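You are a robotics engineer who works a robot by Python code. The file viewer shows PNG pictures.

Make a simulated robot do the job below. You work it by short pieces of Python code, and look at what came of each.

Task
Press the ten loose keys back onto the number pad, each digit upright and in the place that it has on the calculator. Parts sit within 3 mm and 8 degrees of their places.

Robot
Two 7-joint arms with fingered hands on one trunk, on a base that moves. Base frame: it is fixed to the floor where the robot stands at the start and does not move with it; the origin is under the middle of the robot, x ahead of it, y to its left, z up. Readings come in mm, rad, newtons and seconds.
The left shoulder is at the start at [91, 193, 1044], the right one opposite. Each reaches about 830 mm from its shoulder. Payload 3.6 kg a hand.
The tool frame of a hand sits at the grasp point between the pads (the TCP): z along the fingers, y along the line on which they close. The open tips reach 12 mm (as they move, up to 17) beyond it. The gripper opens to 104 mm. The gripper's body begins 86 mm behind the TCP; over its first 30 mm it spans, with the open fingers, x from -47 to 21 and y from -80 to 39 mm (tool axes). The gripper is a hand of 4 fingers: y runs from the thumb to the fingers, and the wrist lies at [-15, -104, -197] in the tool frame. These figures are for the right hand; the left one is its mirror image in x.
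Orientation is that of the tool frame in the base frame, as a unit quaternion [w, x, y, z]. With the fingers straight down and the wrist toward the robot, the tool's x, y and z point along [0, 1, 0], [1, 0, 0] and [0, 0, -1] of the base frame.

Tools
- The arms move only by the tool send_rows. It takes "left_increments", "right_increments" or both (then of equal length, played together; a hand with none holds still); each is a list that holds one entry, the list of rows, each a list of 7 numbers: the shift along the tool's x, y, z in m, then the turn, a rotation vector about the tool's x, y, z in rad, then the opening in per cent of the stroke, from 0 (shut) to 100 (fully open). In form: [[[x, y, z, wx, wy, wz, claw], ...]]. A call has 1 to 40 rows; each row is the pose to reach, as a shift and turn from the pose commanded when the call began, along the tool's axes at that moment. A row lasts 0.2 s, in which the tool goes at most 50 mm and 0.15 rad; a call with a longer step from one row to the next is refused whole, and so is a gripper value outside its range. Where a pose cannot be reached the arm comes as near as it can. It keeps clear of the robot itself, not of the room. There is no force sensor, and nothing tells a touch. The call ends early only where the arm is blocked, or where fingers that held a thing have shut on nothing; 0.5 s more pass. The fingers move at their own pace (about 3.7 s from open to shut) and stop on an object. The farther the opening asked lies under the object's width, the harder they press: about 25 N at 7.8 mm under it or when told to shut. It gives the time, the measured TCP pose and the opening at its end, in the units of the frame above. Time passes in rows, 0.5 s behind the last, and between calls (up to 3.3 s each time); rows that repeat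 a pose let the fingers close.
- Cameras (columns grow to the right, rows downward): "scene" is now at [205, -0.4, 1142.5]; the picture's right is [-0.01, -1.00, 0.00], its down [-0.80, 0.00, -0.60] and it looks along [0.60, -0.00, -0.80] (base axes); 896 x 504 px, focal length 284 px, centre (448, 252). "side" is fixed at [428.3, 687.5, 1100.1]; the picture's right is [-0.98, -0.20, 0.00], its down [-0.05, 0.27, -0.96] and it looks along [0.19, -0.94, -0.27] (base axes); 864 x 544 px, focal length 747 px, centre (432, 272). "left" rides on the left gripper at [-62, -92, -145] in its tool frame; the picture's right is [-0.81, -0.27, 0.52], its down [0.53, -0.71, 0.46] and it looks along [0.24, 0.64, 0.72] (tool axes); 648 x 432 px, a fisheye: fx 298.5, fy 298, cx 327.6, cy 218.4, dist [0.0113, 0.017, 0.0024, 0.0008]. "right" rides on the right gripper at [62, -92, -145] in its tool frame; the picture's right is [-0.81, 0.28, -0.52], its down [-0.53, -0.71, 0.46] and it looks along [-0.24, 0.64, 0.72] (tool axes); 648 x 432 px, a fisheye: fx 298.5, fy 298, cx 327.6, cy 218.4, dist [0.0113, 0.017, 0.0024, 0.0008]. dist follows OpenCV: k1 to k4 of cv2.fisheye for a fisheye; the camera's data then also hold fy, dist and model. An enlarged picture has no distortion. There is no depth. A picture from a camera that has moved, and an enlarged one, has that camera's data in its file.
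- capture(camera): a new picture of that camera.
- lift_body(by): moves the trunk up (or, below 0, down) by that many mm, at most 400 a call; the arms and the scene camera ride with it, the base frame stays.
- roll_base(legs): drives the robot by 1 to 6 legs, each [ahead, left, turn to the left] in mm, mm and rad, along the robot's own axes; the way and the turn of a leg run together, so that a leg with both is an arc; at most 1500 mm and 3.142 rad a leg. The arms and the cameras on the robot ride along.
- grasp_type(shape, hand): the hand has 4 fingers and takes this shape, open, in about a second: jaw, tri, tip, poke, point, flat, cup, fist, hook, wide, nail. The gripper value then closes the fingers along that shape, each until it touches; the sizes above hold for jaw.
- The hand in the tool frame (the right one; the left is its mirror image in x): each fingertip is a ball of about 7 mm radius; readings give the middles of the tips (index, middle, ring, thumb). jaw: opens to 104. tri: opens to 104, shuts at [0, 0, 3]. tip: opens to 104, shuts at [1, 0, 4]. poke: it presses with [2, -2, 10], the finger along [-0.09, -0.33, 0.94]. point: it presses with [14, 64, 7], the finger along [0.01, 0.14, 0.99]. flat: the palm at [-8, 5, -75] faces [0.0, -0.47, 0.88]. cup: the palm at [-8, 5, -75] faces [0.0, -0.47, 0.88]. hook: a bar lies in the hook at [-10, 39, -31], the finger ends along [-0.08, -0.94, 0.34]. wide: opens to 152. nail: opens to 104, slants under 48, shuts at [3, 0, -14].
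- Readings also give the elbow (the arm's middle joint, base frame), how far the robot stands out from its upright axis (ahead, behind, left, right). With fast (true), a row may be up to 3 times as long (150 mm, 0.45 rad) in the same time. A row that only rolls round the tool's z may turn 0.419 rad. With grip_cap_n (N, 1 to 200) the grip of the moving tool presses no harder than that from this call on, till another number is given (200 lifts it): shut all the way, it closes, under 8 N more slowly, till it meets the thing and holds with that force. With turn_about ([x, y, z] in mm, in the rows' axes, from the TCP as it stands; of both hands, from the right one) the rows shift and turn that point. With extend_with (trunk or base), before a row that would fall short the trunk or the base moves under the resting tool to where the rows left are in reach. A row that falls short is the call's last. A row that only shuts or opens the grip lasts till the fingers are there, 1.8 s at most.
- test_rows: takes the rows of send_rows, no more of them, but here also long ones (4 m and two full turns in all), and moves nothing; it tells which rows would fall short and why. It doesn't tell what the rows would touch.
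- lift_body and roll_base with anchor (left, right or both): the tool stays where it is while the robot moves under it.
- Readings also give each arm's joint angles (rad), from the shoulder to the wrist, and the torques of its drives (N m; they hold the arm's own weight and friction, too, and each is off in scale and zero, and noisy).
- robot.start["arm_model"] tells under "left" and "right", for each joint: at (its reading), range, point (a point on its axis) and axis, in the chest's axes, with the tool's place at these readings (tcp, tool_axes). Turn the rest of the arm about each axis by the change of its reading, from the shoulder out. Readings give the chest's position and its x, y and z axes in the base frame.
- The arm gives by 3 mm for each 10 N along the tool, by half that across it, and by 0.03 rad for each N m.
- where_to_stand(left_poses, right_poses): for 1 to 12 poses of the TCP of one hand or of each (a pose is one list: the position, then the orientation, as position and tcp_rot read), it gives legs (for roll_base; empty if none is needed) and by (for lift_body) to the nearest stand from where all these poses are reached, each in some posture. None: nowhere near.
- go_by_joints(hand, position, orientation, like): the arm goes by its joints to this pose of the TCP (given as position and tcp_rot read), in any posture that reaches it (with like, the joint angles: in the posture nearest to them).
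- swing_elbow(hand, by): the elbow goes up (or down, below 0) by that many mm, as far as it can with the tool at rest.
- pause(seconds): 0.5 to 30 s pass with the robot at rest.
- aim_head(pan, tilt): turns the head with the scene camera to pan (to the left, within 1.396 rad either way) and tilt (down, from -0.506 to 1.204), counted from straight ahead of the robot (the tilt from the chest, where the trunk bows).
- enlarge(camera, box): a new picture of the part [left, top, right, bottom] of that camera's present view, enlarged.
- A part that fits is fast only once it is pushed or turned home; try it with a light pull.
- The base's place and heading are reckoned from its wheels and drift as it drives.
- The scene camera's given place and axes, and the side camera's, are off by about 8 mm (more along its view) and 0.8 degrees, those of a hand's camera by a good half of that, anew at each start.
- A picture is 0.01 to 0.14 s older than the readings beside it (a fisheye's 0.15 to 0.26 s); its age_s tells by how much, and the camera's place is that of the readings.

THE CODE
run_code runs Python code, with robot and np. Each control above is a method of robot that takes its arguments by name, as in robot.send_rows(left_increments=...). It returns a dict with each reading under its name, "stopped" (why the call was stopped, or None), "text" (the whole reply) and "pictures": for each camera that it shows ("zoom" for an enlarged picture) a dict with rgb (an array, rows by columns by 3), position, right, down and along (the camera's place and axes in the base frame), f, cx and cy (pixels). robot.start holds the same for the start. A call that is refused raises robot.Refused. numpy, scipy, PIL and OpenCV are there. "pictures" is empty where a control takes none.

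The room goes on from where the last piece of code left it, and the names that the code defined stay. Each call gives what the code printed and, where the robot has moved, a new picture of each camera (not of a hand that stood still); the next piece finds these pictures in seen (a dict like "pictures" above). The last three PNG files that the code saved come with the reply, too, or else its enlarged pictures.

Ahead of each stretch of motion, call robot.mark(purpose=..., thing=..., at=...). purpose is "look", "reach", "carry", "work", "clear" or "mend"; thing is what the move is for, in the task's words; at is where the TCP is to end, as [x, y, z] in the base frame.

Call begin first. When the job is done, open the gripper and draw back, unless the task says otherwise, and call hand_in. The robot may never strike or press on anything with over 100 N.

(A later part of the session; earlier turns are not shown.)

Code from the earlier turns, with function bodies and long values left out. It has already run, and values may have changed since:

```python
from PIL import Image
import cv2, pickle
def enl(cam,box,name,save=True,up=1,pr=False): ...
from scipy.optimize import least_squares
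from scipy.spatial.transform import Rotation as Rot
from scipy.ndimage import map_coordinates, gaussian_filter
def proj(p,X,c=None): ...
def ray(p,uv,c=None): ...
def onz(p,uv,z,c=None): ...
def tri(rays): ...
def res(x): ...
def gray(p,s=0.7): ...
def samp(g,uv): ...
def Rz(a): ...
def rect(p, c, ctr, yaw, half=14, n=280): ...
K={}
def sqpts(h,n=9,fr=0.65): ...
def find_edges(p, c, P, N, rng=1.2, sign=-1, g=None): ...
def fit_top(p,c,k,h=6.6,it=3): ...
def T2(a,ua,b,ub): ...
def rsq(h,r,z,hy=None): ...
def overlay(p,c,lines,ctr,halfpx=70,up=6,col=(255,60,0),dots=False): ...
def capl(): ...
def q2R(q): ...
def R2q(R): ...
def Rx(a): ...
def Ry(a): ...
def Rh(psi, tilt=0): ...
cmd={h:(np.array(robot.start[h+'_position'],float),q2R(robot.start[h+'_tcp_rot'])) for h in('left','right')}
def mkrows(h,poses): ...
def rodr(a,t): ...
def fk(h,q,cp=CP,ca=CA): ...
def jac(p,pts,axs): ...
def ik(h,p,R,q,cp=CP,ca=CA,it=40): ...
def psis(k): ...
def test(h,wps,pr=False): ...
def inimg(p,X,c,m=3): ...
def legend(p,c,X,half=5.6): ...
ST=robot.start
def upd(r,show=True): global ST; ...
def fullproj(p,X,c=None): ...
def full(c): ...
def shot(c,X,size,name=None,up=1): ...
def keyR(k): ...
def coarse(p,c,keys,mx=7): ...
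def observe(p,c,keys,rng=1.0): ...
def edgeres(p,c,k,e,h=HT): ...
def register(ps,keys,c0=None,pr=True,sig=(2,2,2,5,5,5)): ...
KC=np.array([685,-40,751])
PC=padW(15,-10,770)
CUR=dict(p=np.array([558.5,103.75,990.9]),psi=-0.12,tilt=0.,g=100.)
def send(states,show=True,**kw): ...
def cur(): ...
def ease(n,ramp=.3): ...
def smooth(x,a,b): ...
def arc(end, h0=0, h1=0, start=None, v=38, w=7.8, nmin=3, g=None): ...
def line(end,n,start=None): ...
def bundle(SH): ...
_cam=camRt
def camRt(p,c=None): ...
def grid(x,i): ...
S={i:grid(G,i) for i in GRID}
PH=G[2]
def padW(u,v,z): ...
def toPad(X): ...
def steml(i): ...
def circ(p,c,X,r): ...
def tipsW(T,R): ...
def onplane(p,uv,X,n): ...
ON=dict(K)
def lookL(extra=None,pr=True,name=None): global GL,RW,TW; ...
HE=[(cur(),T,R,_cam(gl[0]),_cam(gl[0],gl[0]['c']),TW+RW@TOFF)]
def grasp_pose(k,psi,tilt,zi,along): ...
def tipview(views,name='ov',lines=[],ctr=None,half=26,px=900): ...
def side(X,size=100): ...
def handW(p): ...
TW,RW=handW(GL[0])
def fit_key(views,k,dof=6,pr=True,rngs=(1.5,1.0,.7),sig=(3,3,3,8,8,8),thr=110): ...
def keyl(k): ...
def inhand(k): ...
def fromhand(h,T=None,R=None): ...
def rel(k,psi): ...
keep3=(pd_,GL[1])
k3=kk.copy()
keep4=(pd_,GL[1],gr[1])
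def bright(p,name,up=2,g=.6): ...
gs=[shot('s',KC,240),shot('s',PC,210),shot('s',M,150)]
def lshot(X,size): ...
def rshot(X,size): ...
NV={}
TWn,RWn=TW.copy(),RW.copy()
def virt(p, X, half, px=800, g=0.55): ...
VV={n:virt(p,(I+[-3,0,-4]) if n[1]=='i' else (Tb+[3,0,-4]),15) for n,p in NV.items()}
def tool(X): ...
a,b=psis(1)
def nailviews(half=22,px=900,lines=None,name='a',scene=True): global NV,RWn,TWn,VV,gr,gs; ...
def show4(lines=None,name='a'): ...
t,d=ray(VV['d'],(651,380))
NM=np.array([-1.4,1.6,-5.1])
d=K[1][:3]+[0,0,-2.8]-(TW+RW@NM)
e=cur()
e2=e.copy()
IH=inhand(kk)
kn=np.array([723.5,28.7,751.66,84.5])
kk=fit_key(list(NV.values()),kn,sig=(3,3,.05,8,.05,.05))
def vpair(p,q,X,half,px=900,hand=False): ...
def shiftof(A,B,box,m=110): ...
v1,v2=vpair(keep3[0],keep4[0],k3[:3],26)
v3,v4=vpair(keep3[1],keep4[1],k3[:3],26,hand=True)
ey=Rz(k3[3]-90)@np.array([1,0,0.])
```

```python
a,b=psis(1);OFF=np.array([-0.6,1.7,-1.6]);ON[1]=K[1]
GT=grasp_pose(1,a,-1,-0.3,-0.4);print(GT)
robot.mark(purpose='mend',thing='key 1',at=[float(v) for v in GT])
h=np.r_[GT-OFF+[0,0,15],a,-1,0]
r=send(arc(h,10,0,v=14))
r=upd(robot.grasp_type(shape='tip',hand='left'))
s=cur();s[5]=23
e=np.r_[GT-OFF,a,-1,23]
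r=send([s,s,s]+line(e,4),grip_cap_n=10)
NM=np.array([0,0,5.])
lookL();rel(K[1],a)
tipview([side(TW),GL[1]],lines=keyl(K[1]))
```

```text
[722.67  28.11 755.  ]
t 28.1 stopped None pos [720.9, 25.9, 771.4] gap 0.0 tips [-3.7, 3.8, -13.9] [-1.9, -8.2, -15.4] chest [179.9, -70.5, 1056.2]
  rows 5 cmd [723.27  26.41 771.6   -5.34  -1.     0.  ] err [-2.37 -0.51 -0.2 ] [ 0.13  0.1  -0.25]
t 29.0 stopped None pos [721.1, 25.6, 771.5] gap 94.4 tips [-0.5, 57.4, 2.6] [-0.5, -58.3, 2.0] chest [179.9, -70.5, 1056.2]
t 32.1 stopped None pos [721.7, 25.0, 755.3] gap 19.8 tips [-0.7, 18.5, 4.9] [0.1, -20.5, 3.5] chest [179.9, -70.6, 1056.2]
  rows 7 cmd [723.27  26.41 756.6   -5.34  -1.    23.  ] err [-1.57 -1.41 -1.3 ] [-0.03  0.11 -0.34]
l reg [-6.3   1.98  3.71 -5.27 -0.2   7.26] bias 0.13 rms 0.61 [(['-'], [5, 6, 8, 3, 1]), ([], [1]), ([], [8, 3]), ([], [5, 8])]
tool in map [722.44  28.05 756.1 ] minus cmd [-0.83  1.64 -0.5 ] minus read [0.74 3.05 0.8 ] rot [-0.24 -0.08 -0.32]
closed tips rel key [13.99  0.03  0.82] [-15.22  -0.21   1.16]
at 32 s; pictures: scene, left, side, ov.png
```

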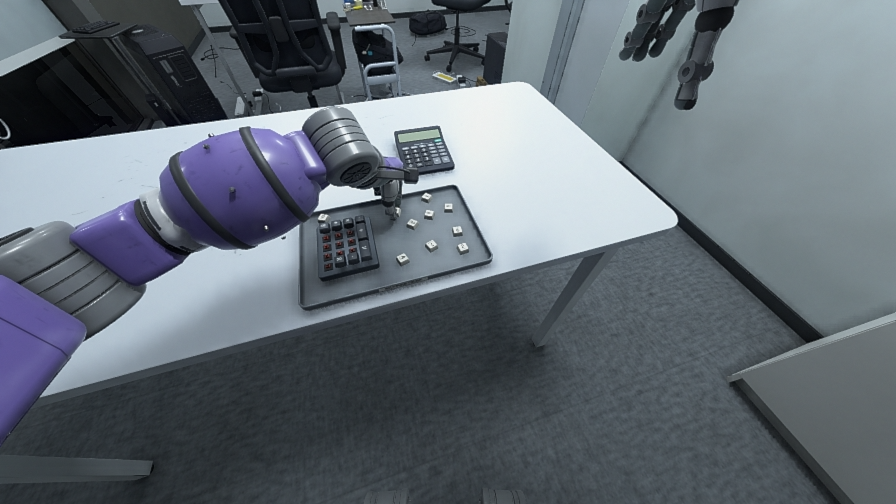

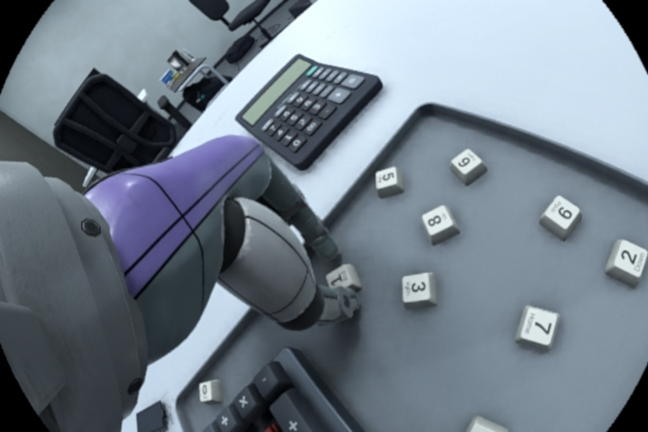

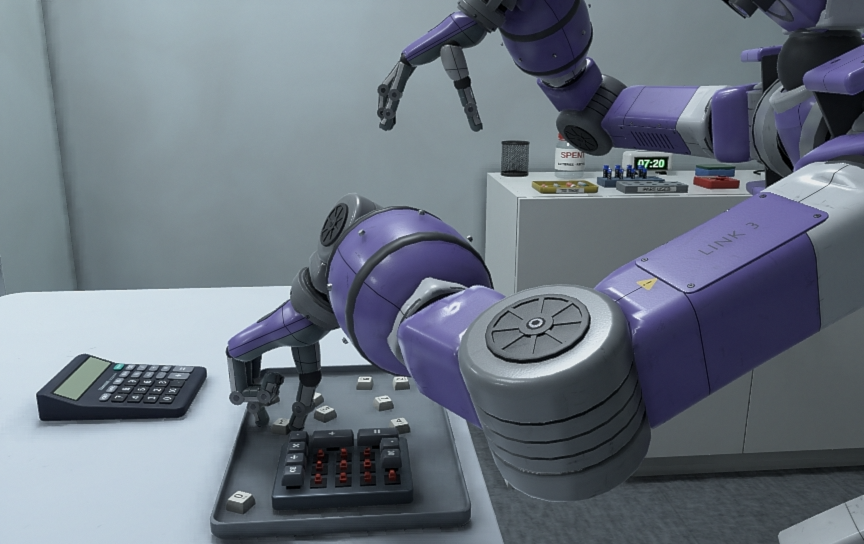

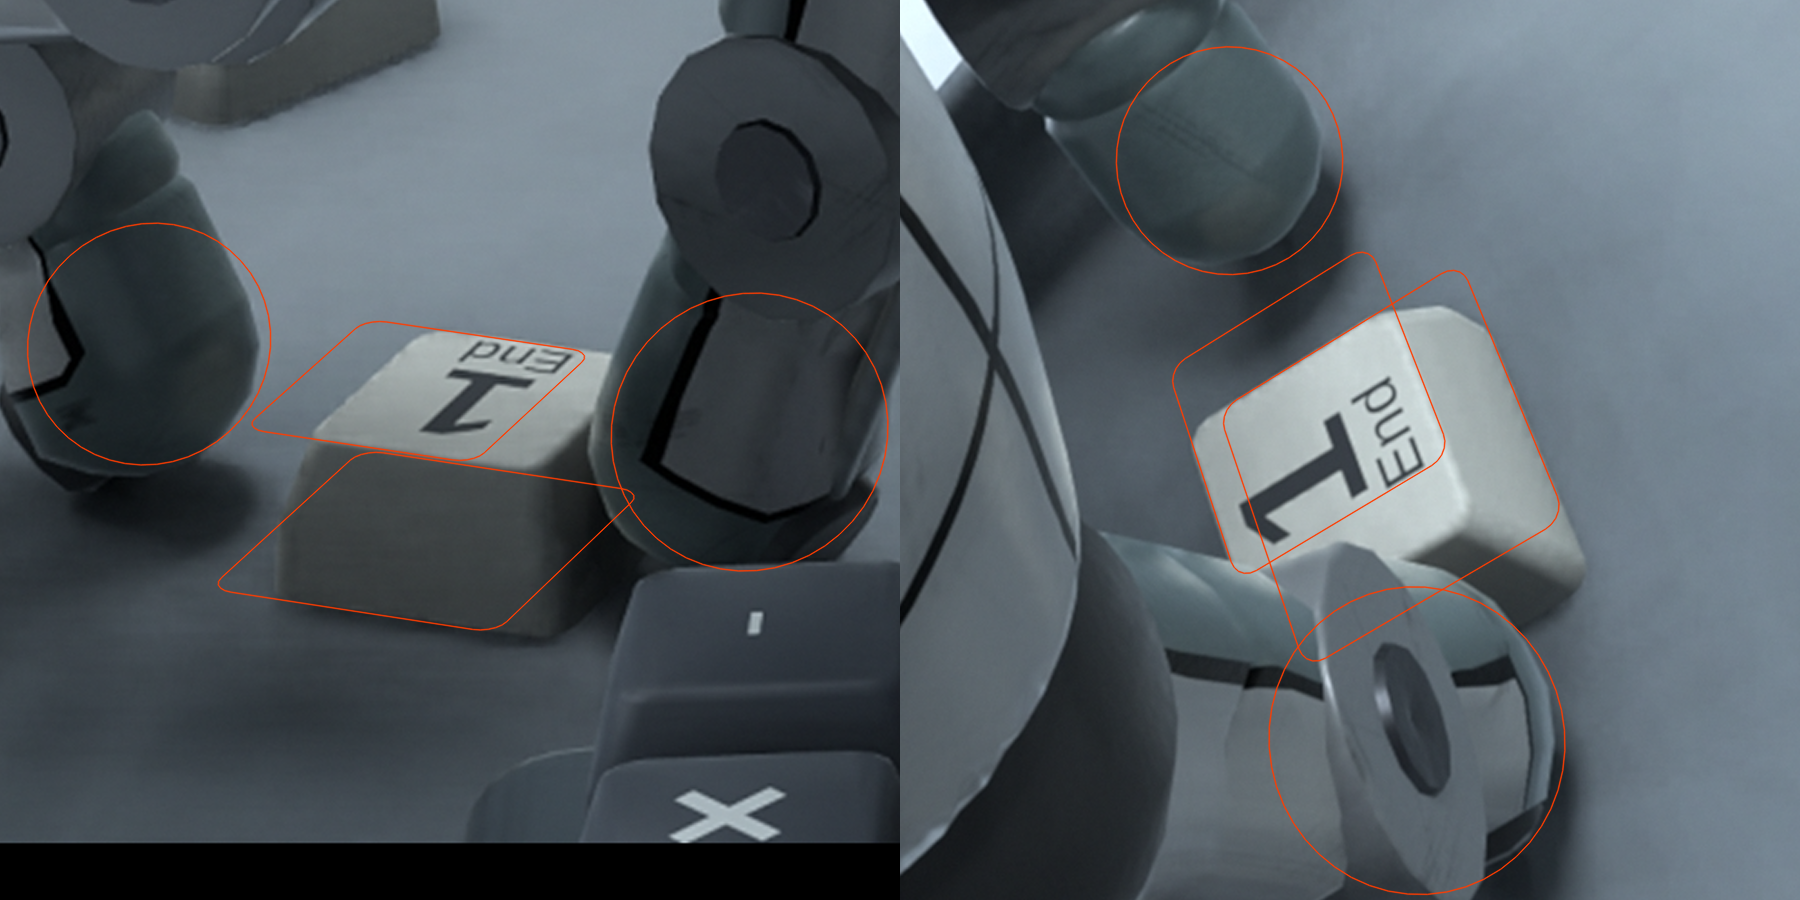

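```python
ON.pop(1);lookL()
pd_=side(TW);gr=[shot('r',KC,170),shot('r',TW-[0,0,8],50)];register(gr,ON)
kk=fit_key([GL[1],pd_,gr[1]],K[1]+[-3.5,0,0,0],sig=(3,3,.05,8,.05,.05));K[1]=np.r_[kk[:2],751.66,kk[3]]
a,b=psis(1)
GT=grasp_pose(1,a,-1,-0.2,-0.1);OFF=np.array([-0.7,1.64,-1.6])
e=np.r_[GT-OFF,a,-1,18];e2=e.copy();e2[5]=0;e3=e2.copy();e3[2]+=5
r=send([e,e2,e2,e3,e3],grip_cap_n=1)
lookL()
pd_=side(TW);gr=[shot('r',KC,170),shot('r',TW-[0,0,8],50)];register(gr,ON)
kp=K[1]+[0,0,4,0]
kk=fit_key([GL[1],pd_,gr[1]],kp);IH=inhand(kk);print(IH[0])
tipview([pd_,GL[1]],lines=keyl(kk));keep5=(pd_,GL[1],gr[1],kk)
```

```text
l reg [-6.25  1.8   3.59 -6.11 -0.68  8.  ] bias 0.12 rms 0.22 [(['-'], [5, 6, 8, 3]), ([], []), ([], [8, 3]), ([], [5, 8])]
tool in map [722.38  28.05 756.25] minus cmd [-0.88  1.65 -0.35] minus read [0.68 3.05 0.95] rot [-0.17 -0.05 -0.31]
r reg [ 2.06  5.99 -1.25  1.92  0.24  1.84] bias -0.04 rms 0.20 [([], [5, 6, 8, 3, 9, 7, 2]), ([], [3])]
key [718.85  28.5  751.7   84.8    0.02  -0.01] n [32, 36, 34] med res 0.24
t 33.5 stopped None pos [717.9, 26.1, 761.2] gap 12.3 tips [-1.2, 11.4, 3.3] [-0.3, -17.0, 2.6] chest [179.9, -70.6, 1056.2]
  rows 5 cmd [719.39  26.88 761.7   -5.2   -1.     0.  ] err [-1.49 -0.78 -0.5 ] [-0.03  0.11 -0.07]
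l reg [-2.31  3.89  8.02 -8.3   0.07  8.38] bias 0.10 rms 0.23 [(['-', '+'], [5, 6, 8, 3]), ([], []), ([], [8, 3]), ([], [5, 8])]
tool in map [718.79  28.52 754.77] minus cmd [-0.6   1.64 -6.94] minus read [ 0.89  2.42 -6.43] rot [-0.18  0.    0.02]
r reg [ 1.91  6.1  -1.15  1.97  0.42  1.89] bias -0.04 rms 0.21 [([], [5, 6, 8, 3, 9, 7, 2]), ([], [3])]
key [719.37  28.47 754.72  78.17  -4.27   2.38] n [12, 21, 2] med res 0.68
[0.01 0.58 0.06]
at 34 s; pictures: scene, left, side, ov.png
```

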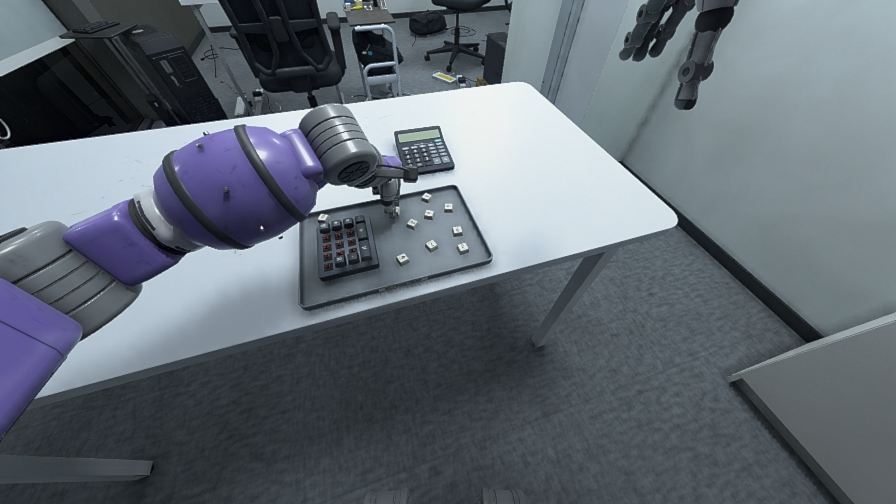

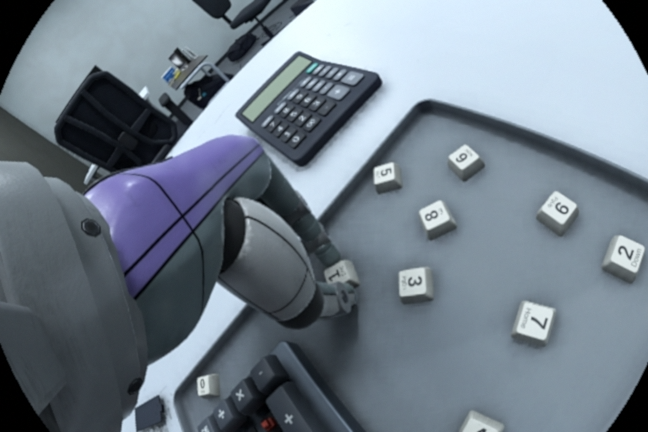

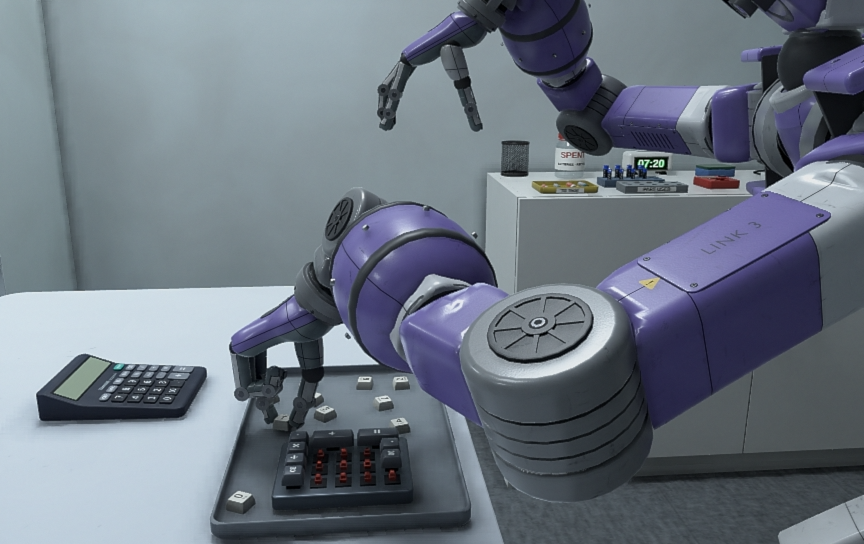

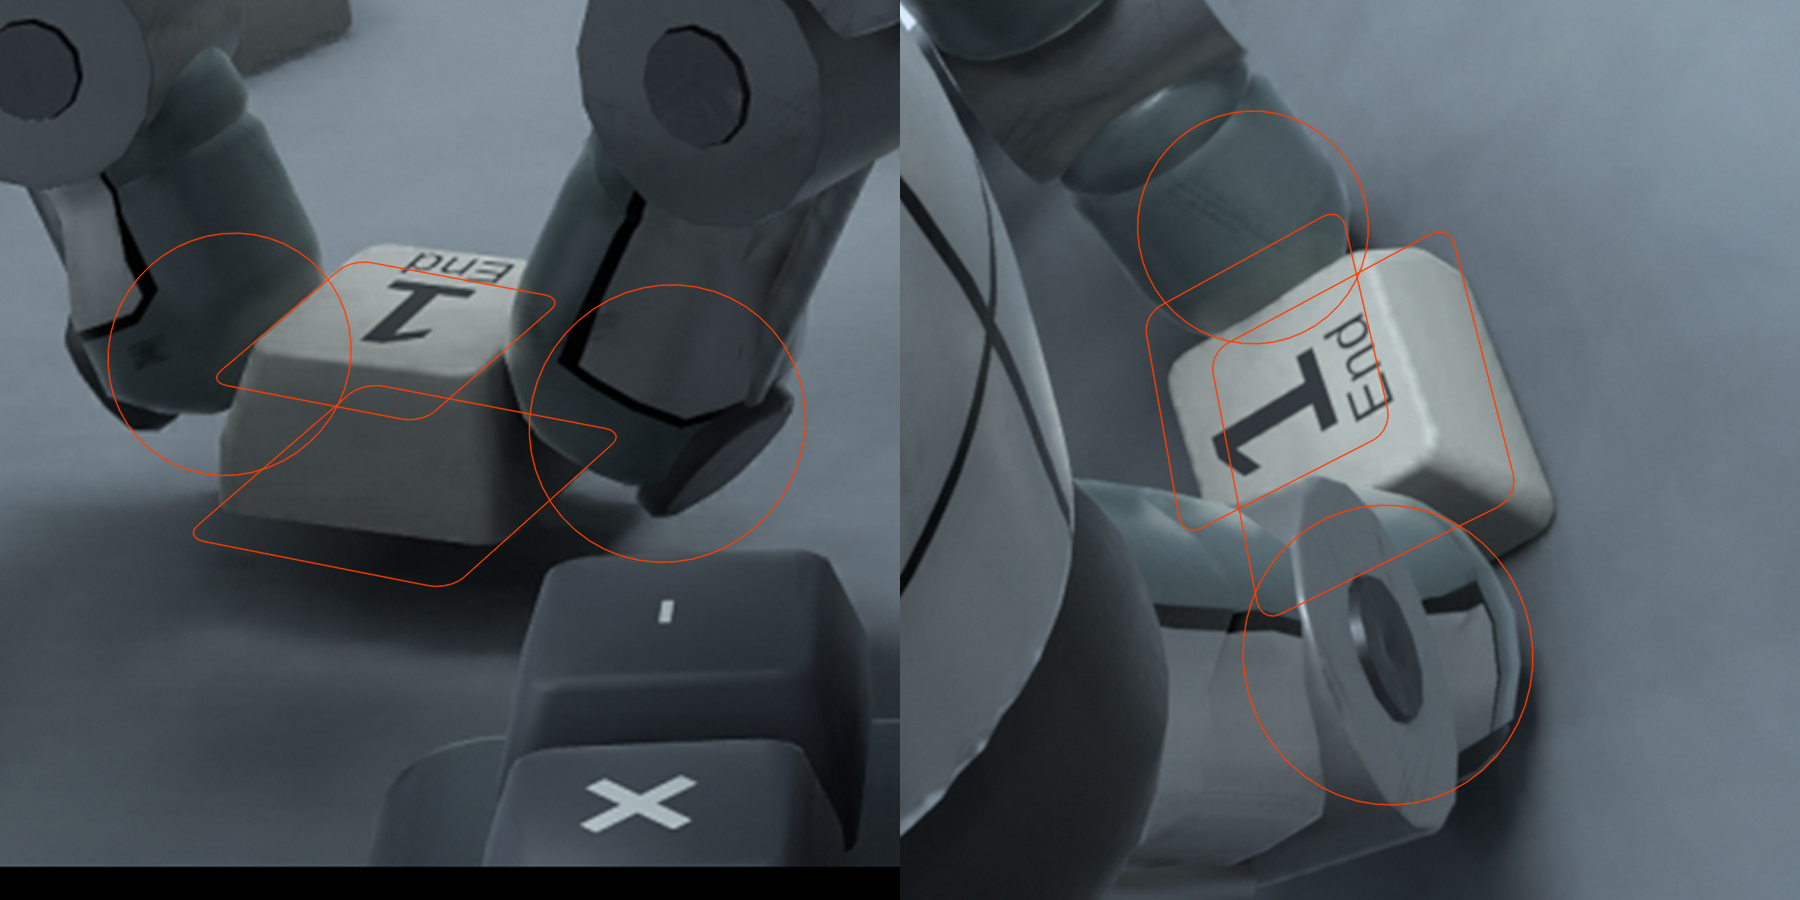

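```python
def holdcheck(kp,name='ov',usr=True):
    global pd_,gr,kk,IH
    lookL()
    pd_=side(TW);vs=[GL[1],pd_]
    if usr: gr=[shot('r',KC,170),shot('r',TW-[0,0,8],50)];register(gr,ON,pr=False);vs.append(gr[1])
    if kp is None: kp=fromhand(IH)
    kk=fit_key(vs,kp);IH=inhand(kk);print('in hand',IH[0])
    tipview([pd_,GL[1]],name,lines=keyl(kk))
kk=fit_key([GL[1],gr[1]],K[1]+[-1,0,0,0]);IH=inhand(kk);print('in hand before lift',IH[0])
r=upd(robot.pause(seconds=0.5))
holdcheck(None)
```

```text
key [717.1   28.17 752.95  85.29   0.95   3.3 ] n [25, 27] med res 0.33
in hand before lift [-0.49 -1.68  1.79]
t 34.0 stopped None pos [718.0, 26.2, 760.9] gap 11.5 tips [-1.2, 11.4, 3.3] [0.6, -15.9, 2.9] chest [179.9, -70.6, 1056.2]
l reg [-4.72  2.22  4.07 -7.2  -1.01  8.06] bias 0.11 rms 0.20 [(['-', '+'], [5, 6, 8, 3]), ([], []), ([], [8, 3]), ([], [5, 8])]
tool in map [718.32  28.83 759.49] minus cmd [-1.08  1.95 -2.21] minus read [ 0.32  2.63 -1.41] rot [-0.18 -0.04  0.03]
key [717.13  28.68 756.55  84.86   0.52   1.46] n [25, 26, 25] med res 0.28
in hand [-0.25 -1.22  2.92]
at 34 s; pictures: scene, side, ov.png
```

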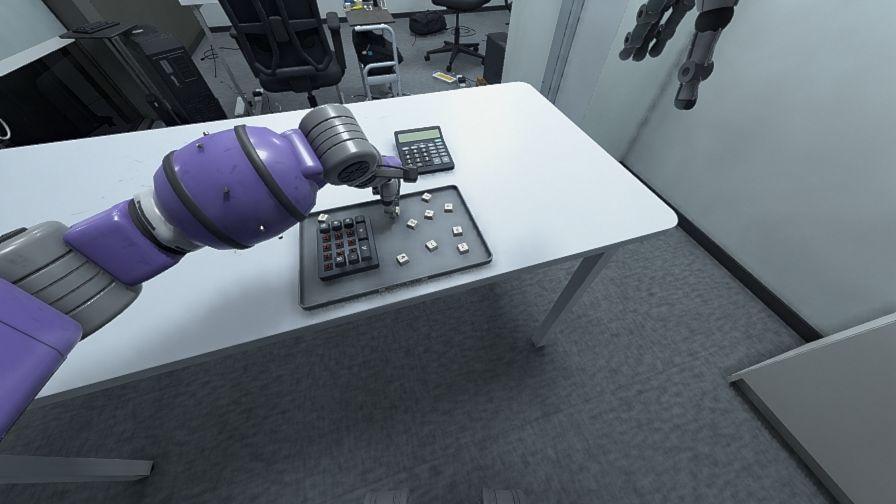

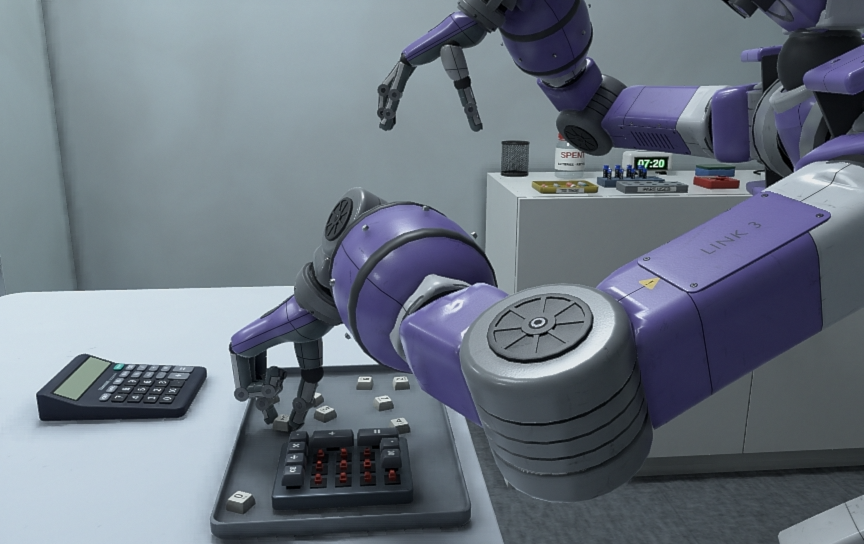

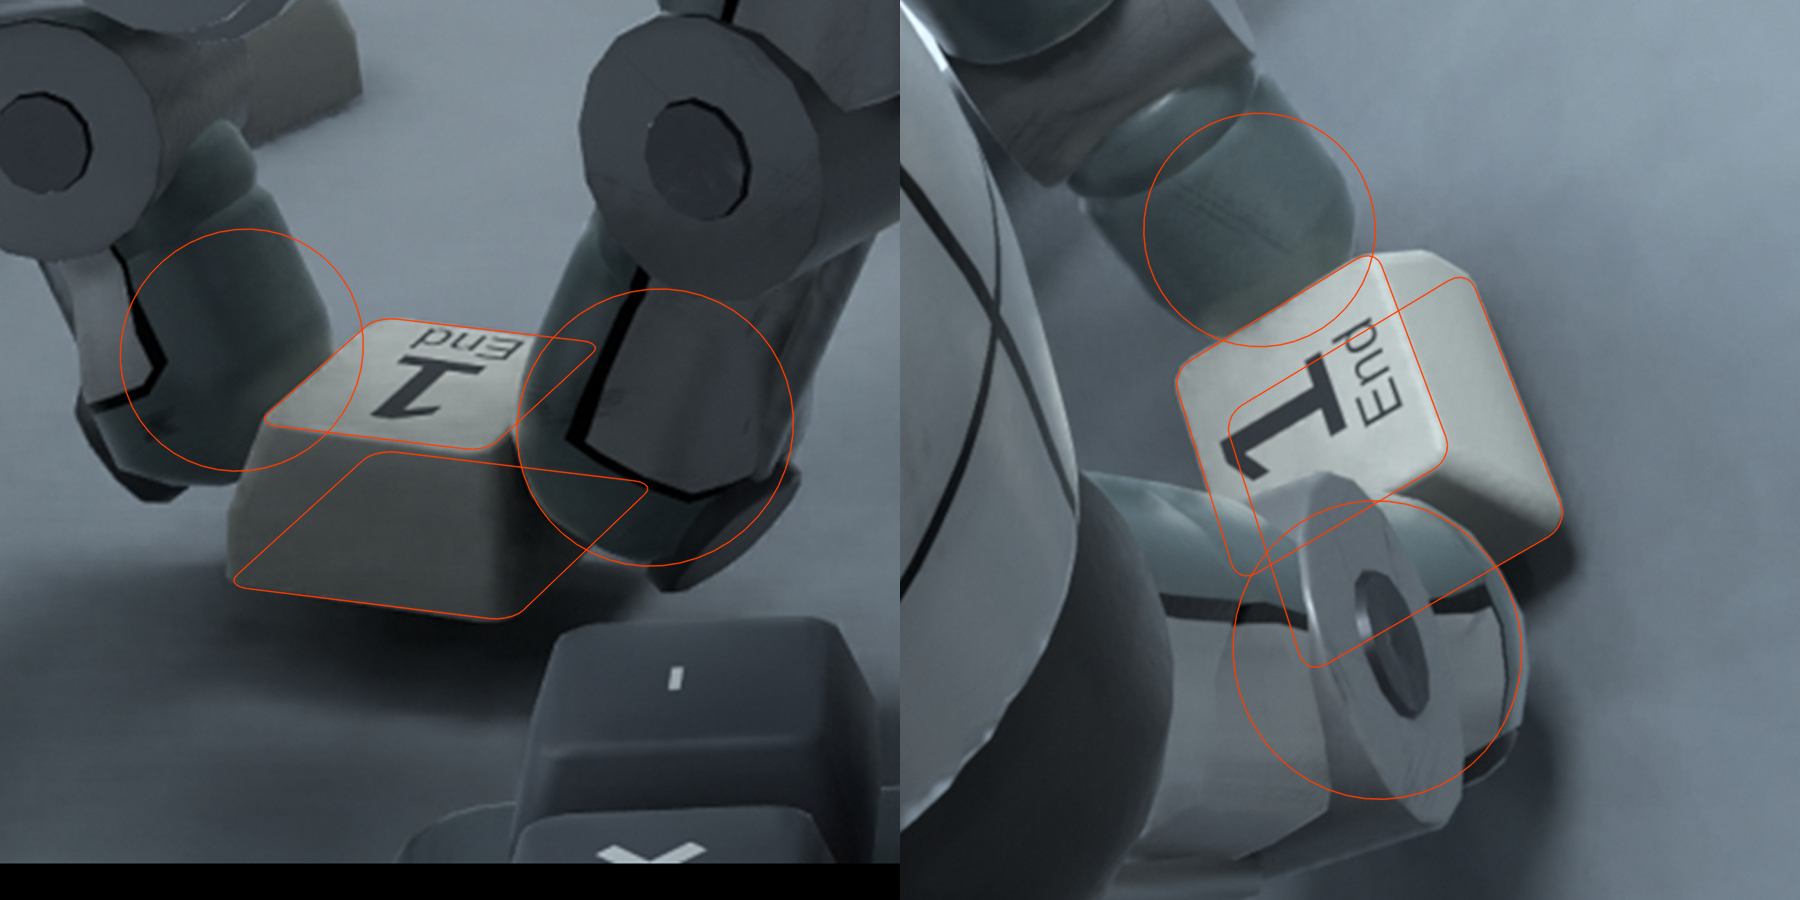

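```python
keep6=(pd_,GL[1],kk)
r=upd(robot.pause(seconds=1.5))
holdcheck(None)
```

```text
t 35.5 stopped None pos [718.0, 26.0, 760.8] gap 11.5 tips [-1.2, 11.4, 3.3] [0.6, -15.9, 2.9] chest [180.0, -70.6, 1056.2]
l reg [-4.66  2.27  4.08 -7.24 -1.18  7.93] bias 0.10 rms 0.22 [(['-', '+'], [5, 6, 8, 3]), ([], []), ([], [8, 3]), ([], [5, 8])]
tool in map [718.28  28.69 759.43] minus cmd [-1.11  1.81 -2.28] minus read [ 0.28  2.69 -1.37] rot [-0.18 -0.04  0.03]
key [717.16  28.5  756.37  84.34  -0.21   0.69] n [24, 40, 26] med res 0.25
in hand [-0.28 -1.15  3.04]
at 36 s; pictures: scene, side, ov.png
```

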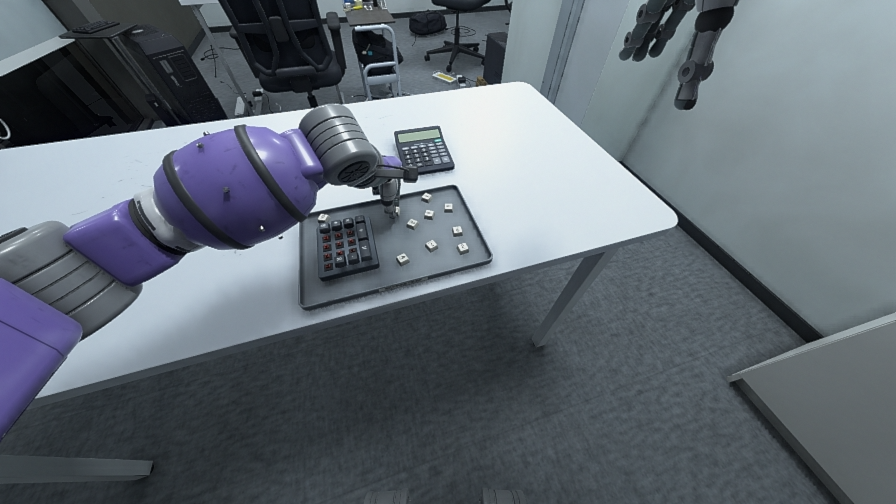

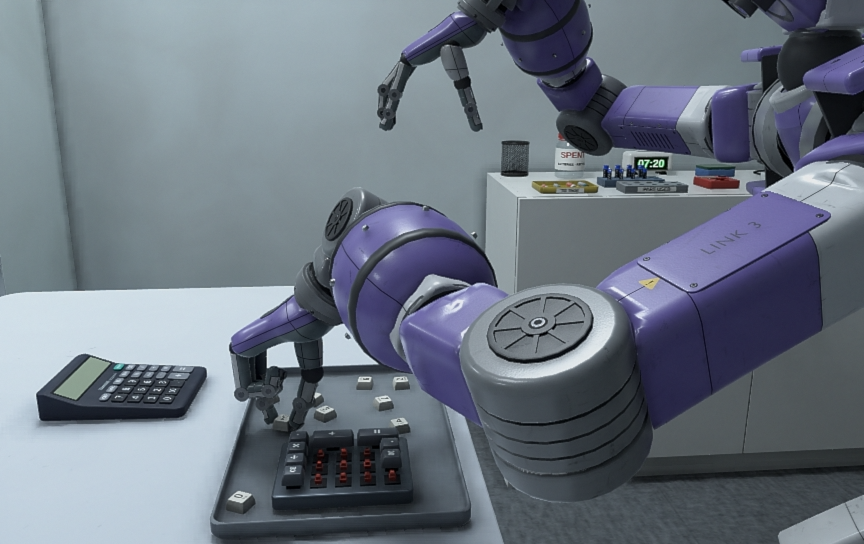

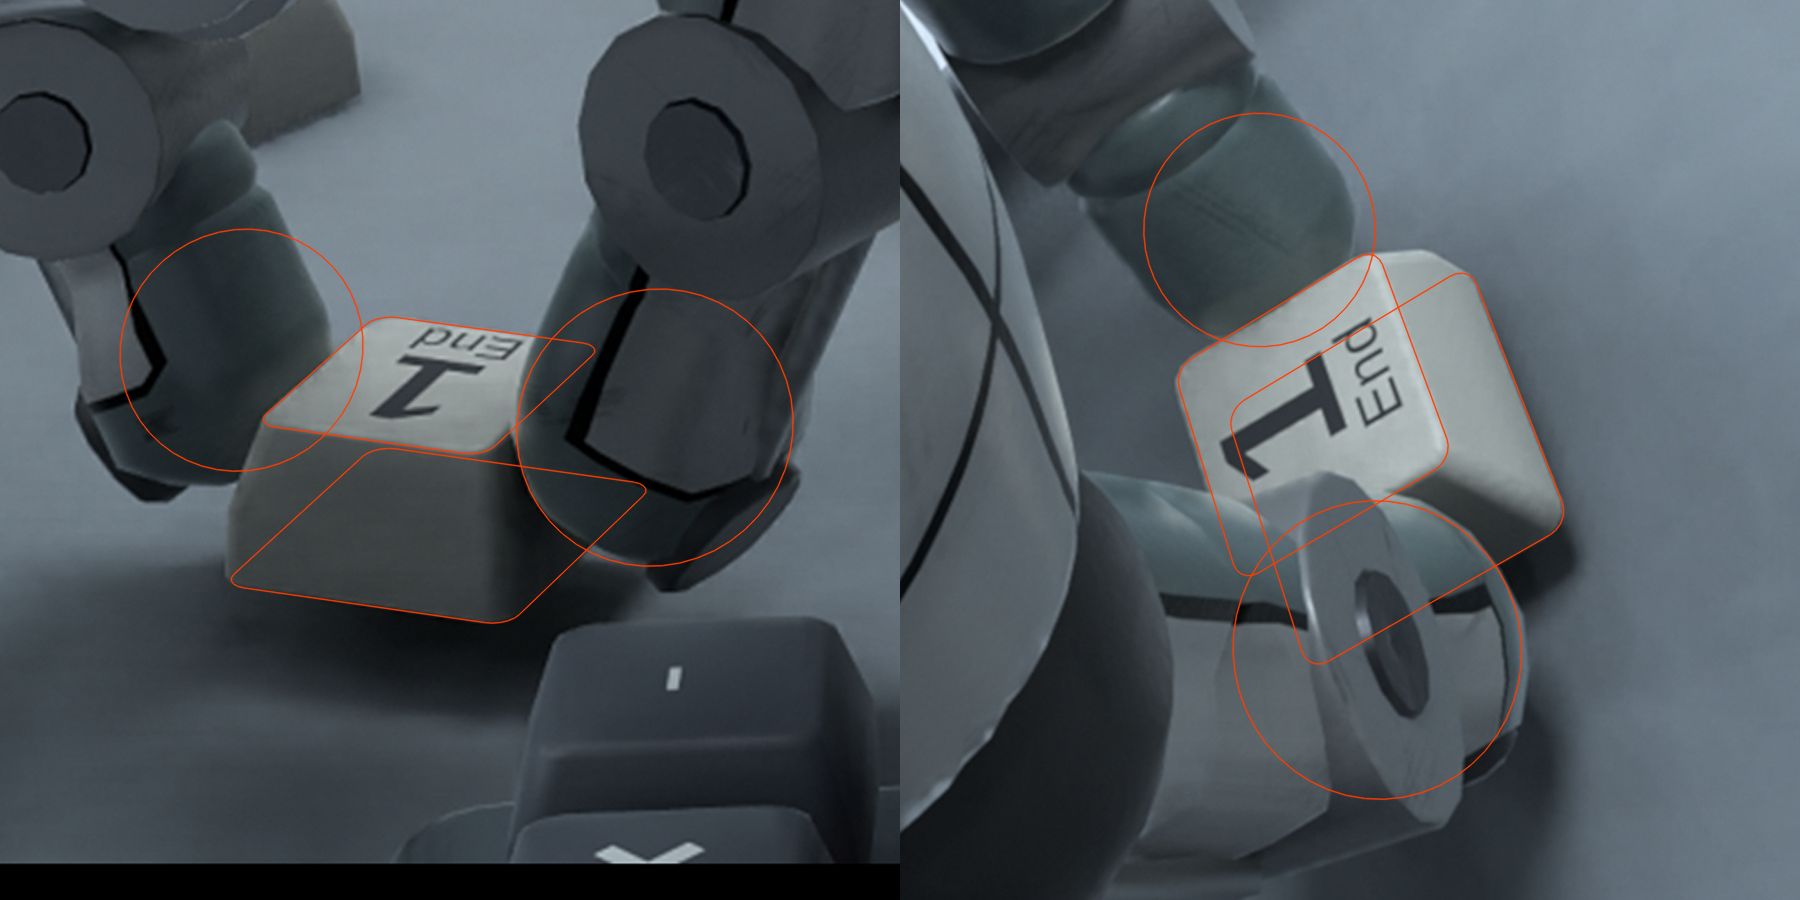

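```python
def pose_for_key(X,yaw,tilt=None):
    # command that puts the held key's top at X with this heading, from the last measured hand pose
    kc=fromhand(IH);dpsi=(yaw-kc[3]+180)%360-180
    return pose_dpsi(X,dpsi,tilt)
def pose_dpsi(X,dpsi,tilt=None,off=None):
    tilt=CUR['tilt'] if tilt is None else tilt
    Rn=Rh(CUR['psi']+dpsi,tilt)@cmd['left'][1].T@RW
    off=TW-CUR['p'] if off is None else off
    return np.r_[np.array(X)-Rn@IH[0]-off,CUR['psi']+dpsi,tilt,CUR['g']]
e=pose_for_key(S[1]+[0,0,9.5+5],PH)
rows=arc(e,62,28)
for s in rows: print(toPad(s[:3]),round(s[3]))
robot.mark(purpose='carry',thing='key 1',at=[float(v) for v in e[:3]-[0,0,6]])
r=send(rows)
def lookP(pr=True):
    global TW,RW,GL,gs,gr,pd_
    T=CUR['p'];R=cmd['left'][1]
    GL=[shot('l',padW(5,-15,771),170),shot('l',T+R@np.array([0,0,8]),66),shot('l',padW(42,-10,771),95),shot('l',padW(-30,-22,771),85),shot('l',KC,150)]
    register(GL,ON,pr=pr);TW,RW=handW(GL[0])
    er=np.degrees(Rot.from_matrix(RW@R.T).as_rotvec())
    if pr: print('tool in map',TW,'minus cmd',TW-T,'rot',er)
    HE.append((cur(),np.array(ST['left_position']),R,_cam(GL[0]),_cam(GL[0],GL[0]['c']),TW.copy()))
    gs=[shot('s',PC,210),shot('s',KC,240),shot('s',TW-[0,0,6],120)];register(gs,ON,pr=pr)
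    pd_=side(TW-[0,0,6])
lookP()
kp=fromhand(IH);print('pred',kp)
kk=fit_key([GL[1],pd_,gs[2]],kp);print('in hand',inhand(kk)[0],'rel stem',(kk[:3]-S[1])@Rz(PH))
def views(ctr,lines=None,half=26,px=800,name='a',which='lsd'):
    global VV
    src=dict(l=GL[1],s=gs[2],d=pd_)
    if 'r' in which: src['r']=rshot(ctr,2*half)
    VV={n:virt(src[n],ctr,half,px,g=.7) for n in which};show4(lines,name)
views(kk[:3]-[0,0,6],keyl(kk)+steml(1)[:1],which='lsdr')
```

```text
[  64.25 -111.83  769.31] -5
[  60.94 -106.74  789.37] -6
[ 52.43 -93.67 800.91] -12
[ 43.49 -79.94 806.12] -19
[ 34.5  -66.14 808.84] -27
[ 25.53 -52.36 810.09] -34
[ 16.64 -38.71 810.25] -41
[  7.94 -25.35 809.47] -48
[ -0.46 -12.45 807.75] -55
[ -8.41  -0.25 804.89] -62
[-15.05   9.95 800.62] -68
[-19.63  16.98 793.17] -72
[-20.24  17.93 785.71] -73
t 38.5 stopped None pos [600.2, 124.9, 786.3] gap 11.5 tips [-1.2, 11.4, 3.3] [0.6, -15.9, 2.9] chest [180.1, -70.6, 1055.8]
  rows 13 cmd [600.6  126.36 785.71 -72.56  -1.     0.  ] err [-0.4  -1.46  0.59] [ 0.05  0.16 -0.31]
l reg [-4.66  4.51  0.26 -5.69 -1.94  9.94] bias 0.01 rms 0.28 [(['=', '00', '.'], [4, 0]), (['00'], []), ([], [0]), (['=', '00', '.'], []), (['='], [9, 7, 2])]
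tool in map [599.73 129.26 786.52] minus cmd [-0.86  2.91  0.81] rot [-0.16  0.05 -0.15]
s reg [-2.76 -1.26 -5.06  9.88  8.15 -3.43] bias 0.12 rms 0.18 [(['x', '-', '+', '=', '00', '.'], []), ([], [5, 6, 8, 3, 9, 7, 2, 4]), (['00', '.'], [])]
pred [599.13 130.22 783.46  16.8    0.51   0.36]
key [599.43 130.27 783.54  17.01   1.1   -3.24] n [27, 12, 15] med res 0.31
in hand [ 0.01 -1.1   2.96] rel stem [ 0.86  0.93 17.66]
Traceback (most recent call last):
  File "code40", line 32, in views
    if 'r' in which: src['r']=rshot(ctr,2*half)
                              ~~~~~^^^^^^^^^^^^
  File "code30", line 5, in rshot
    def rshot(X,size): p=shot('r',X,size);p['c']=gr[0]['c'];return p
                         ~~~~^^^^^^^^^^^^
  File "code13", line 20, in shot
    z=enl(CN[c],box,name or 'tmp',save=name is not None,up=up);z['cam']=c;z['t']=ST['t']
  File "code2", line 3, in enl
    r=robot.enlarge(camera=cam,box=[int(round(b)) for b in box])
Refused: the box must be [left, top, right, bottom]
at 39 s; pictures: scene, left, side, 349_zoom.png, 350_zoom.png, 352_zoom.png
```

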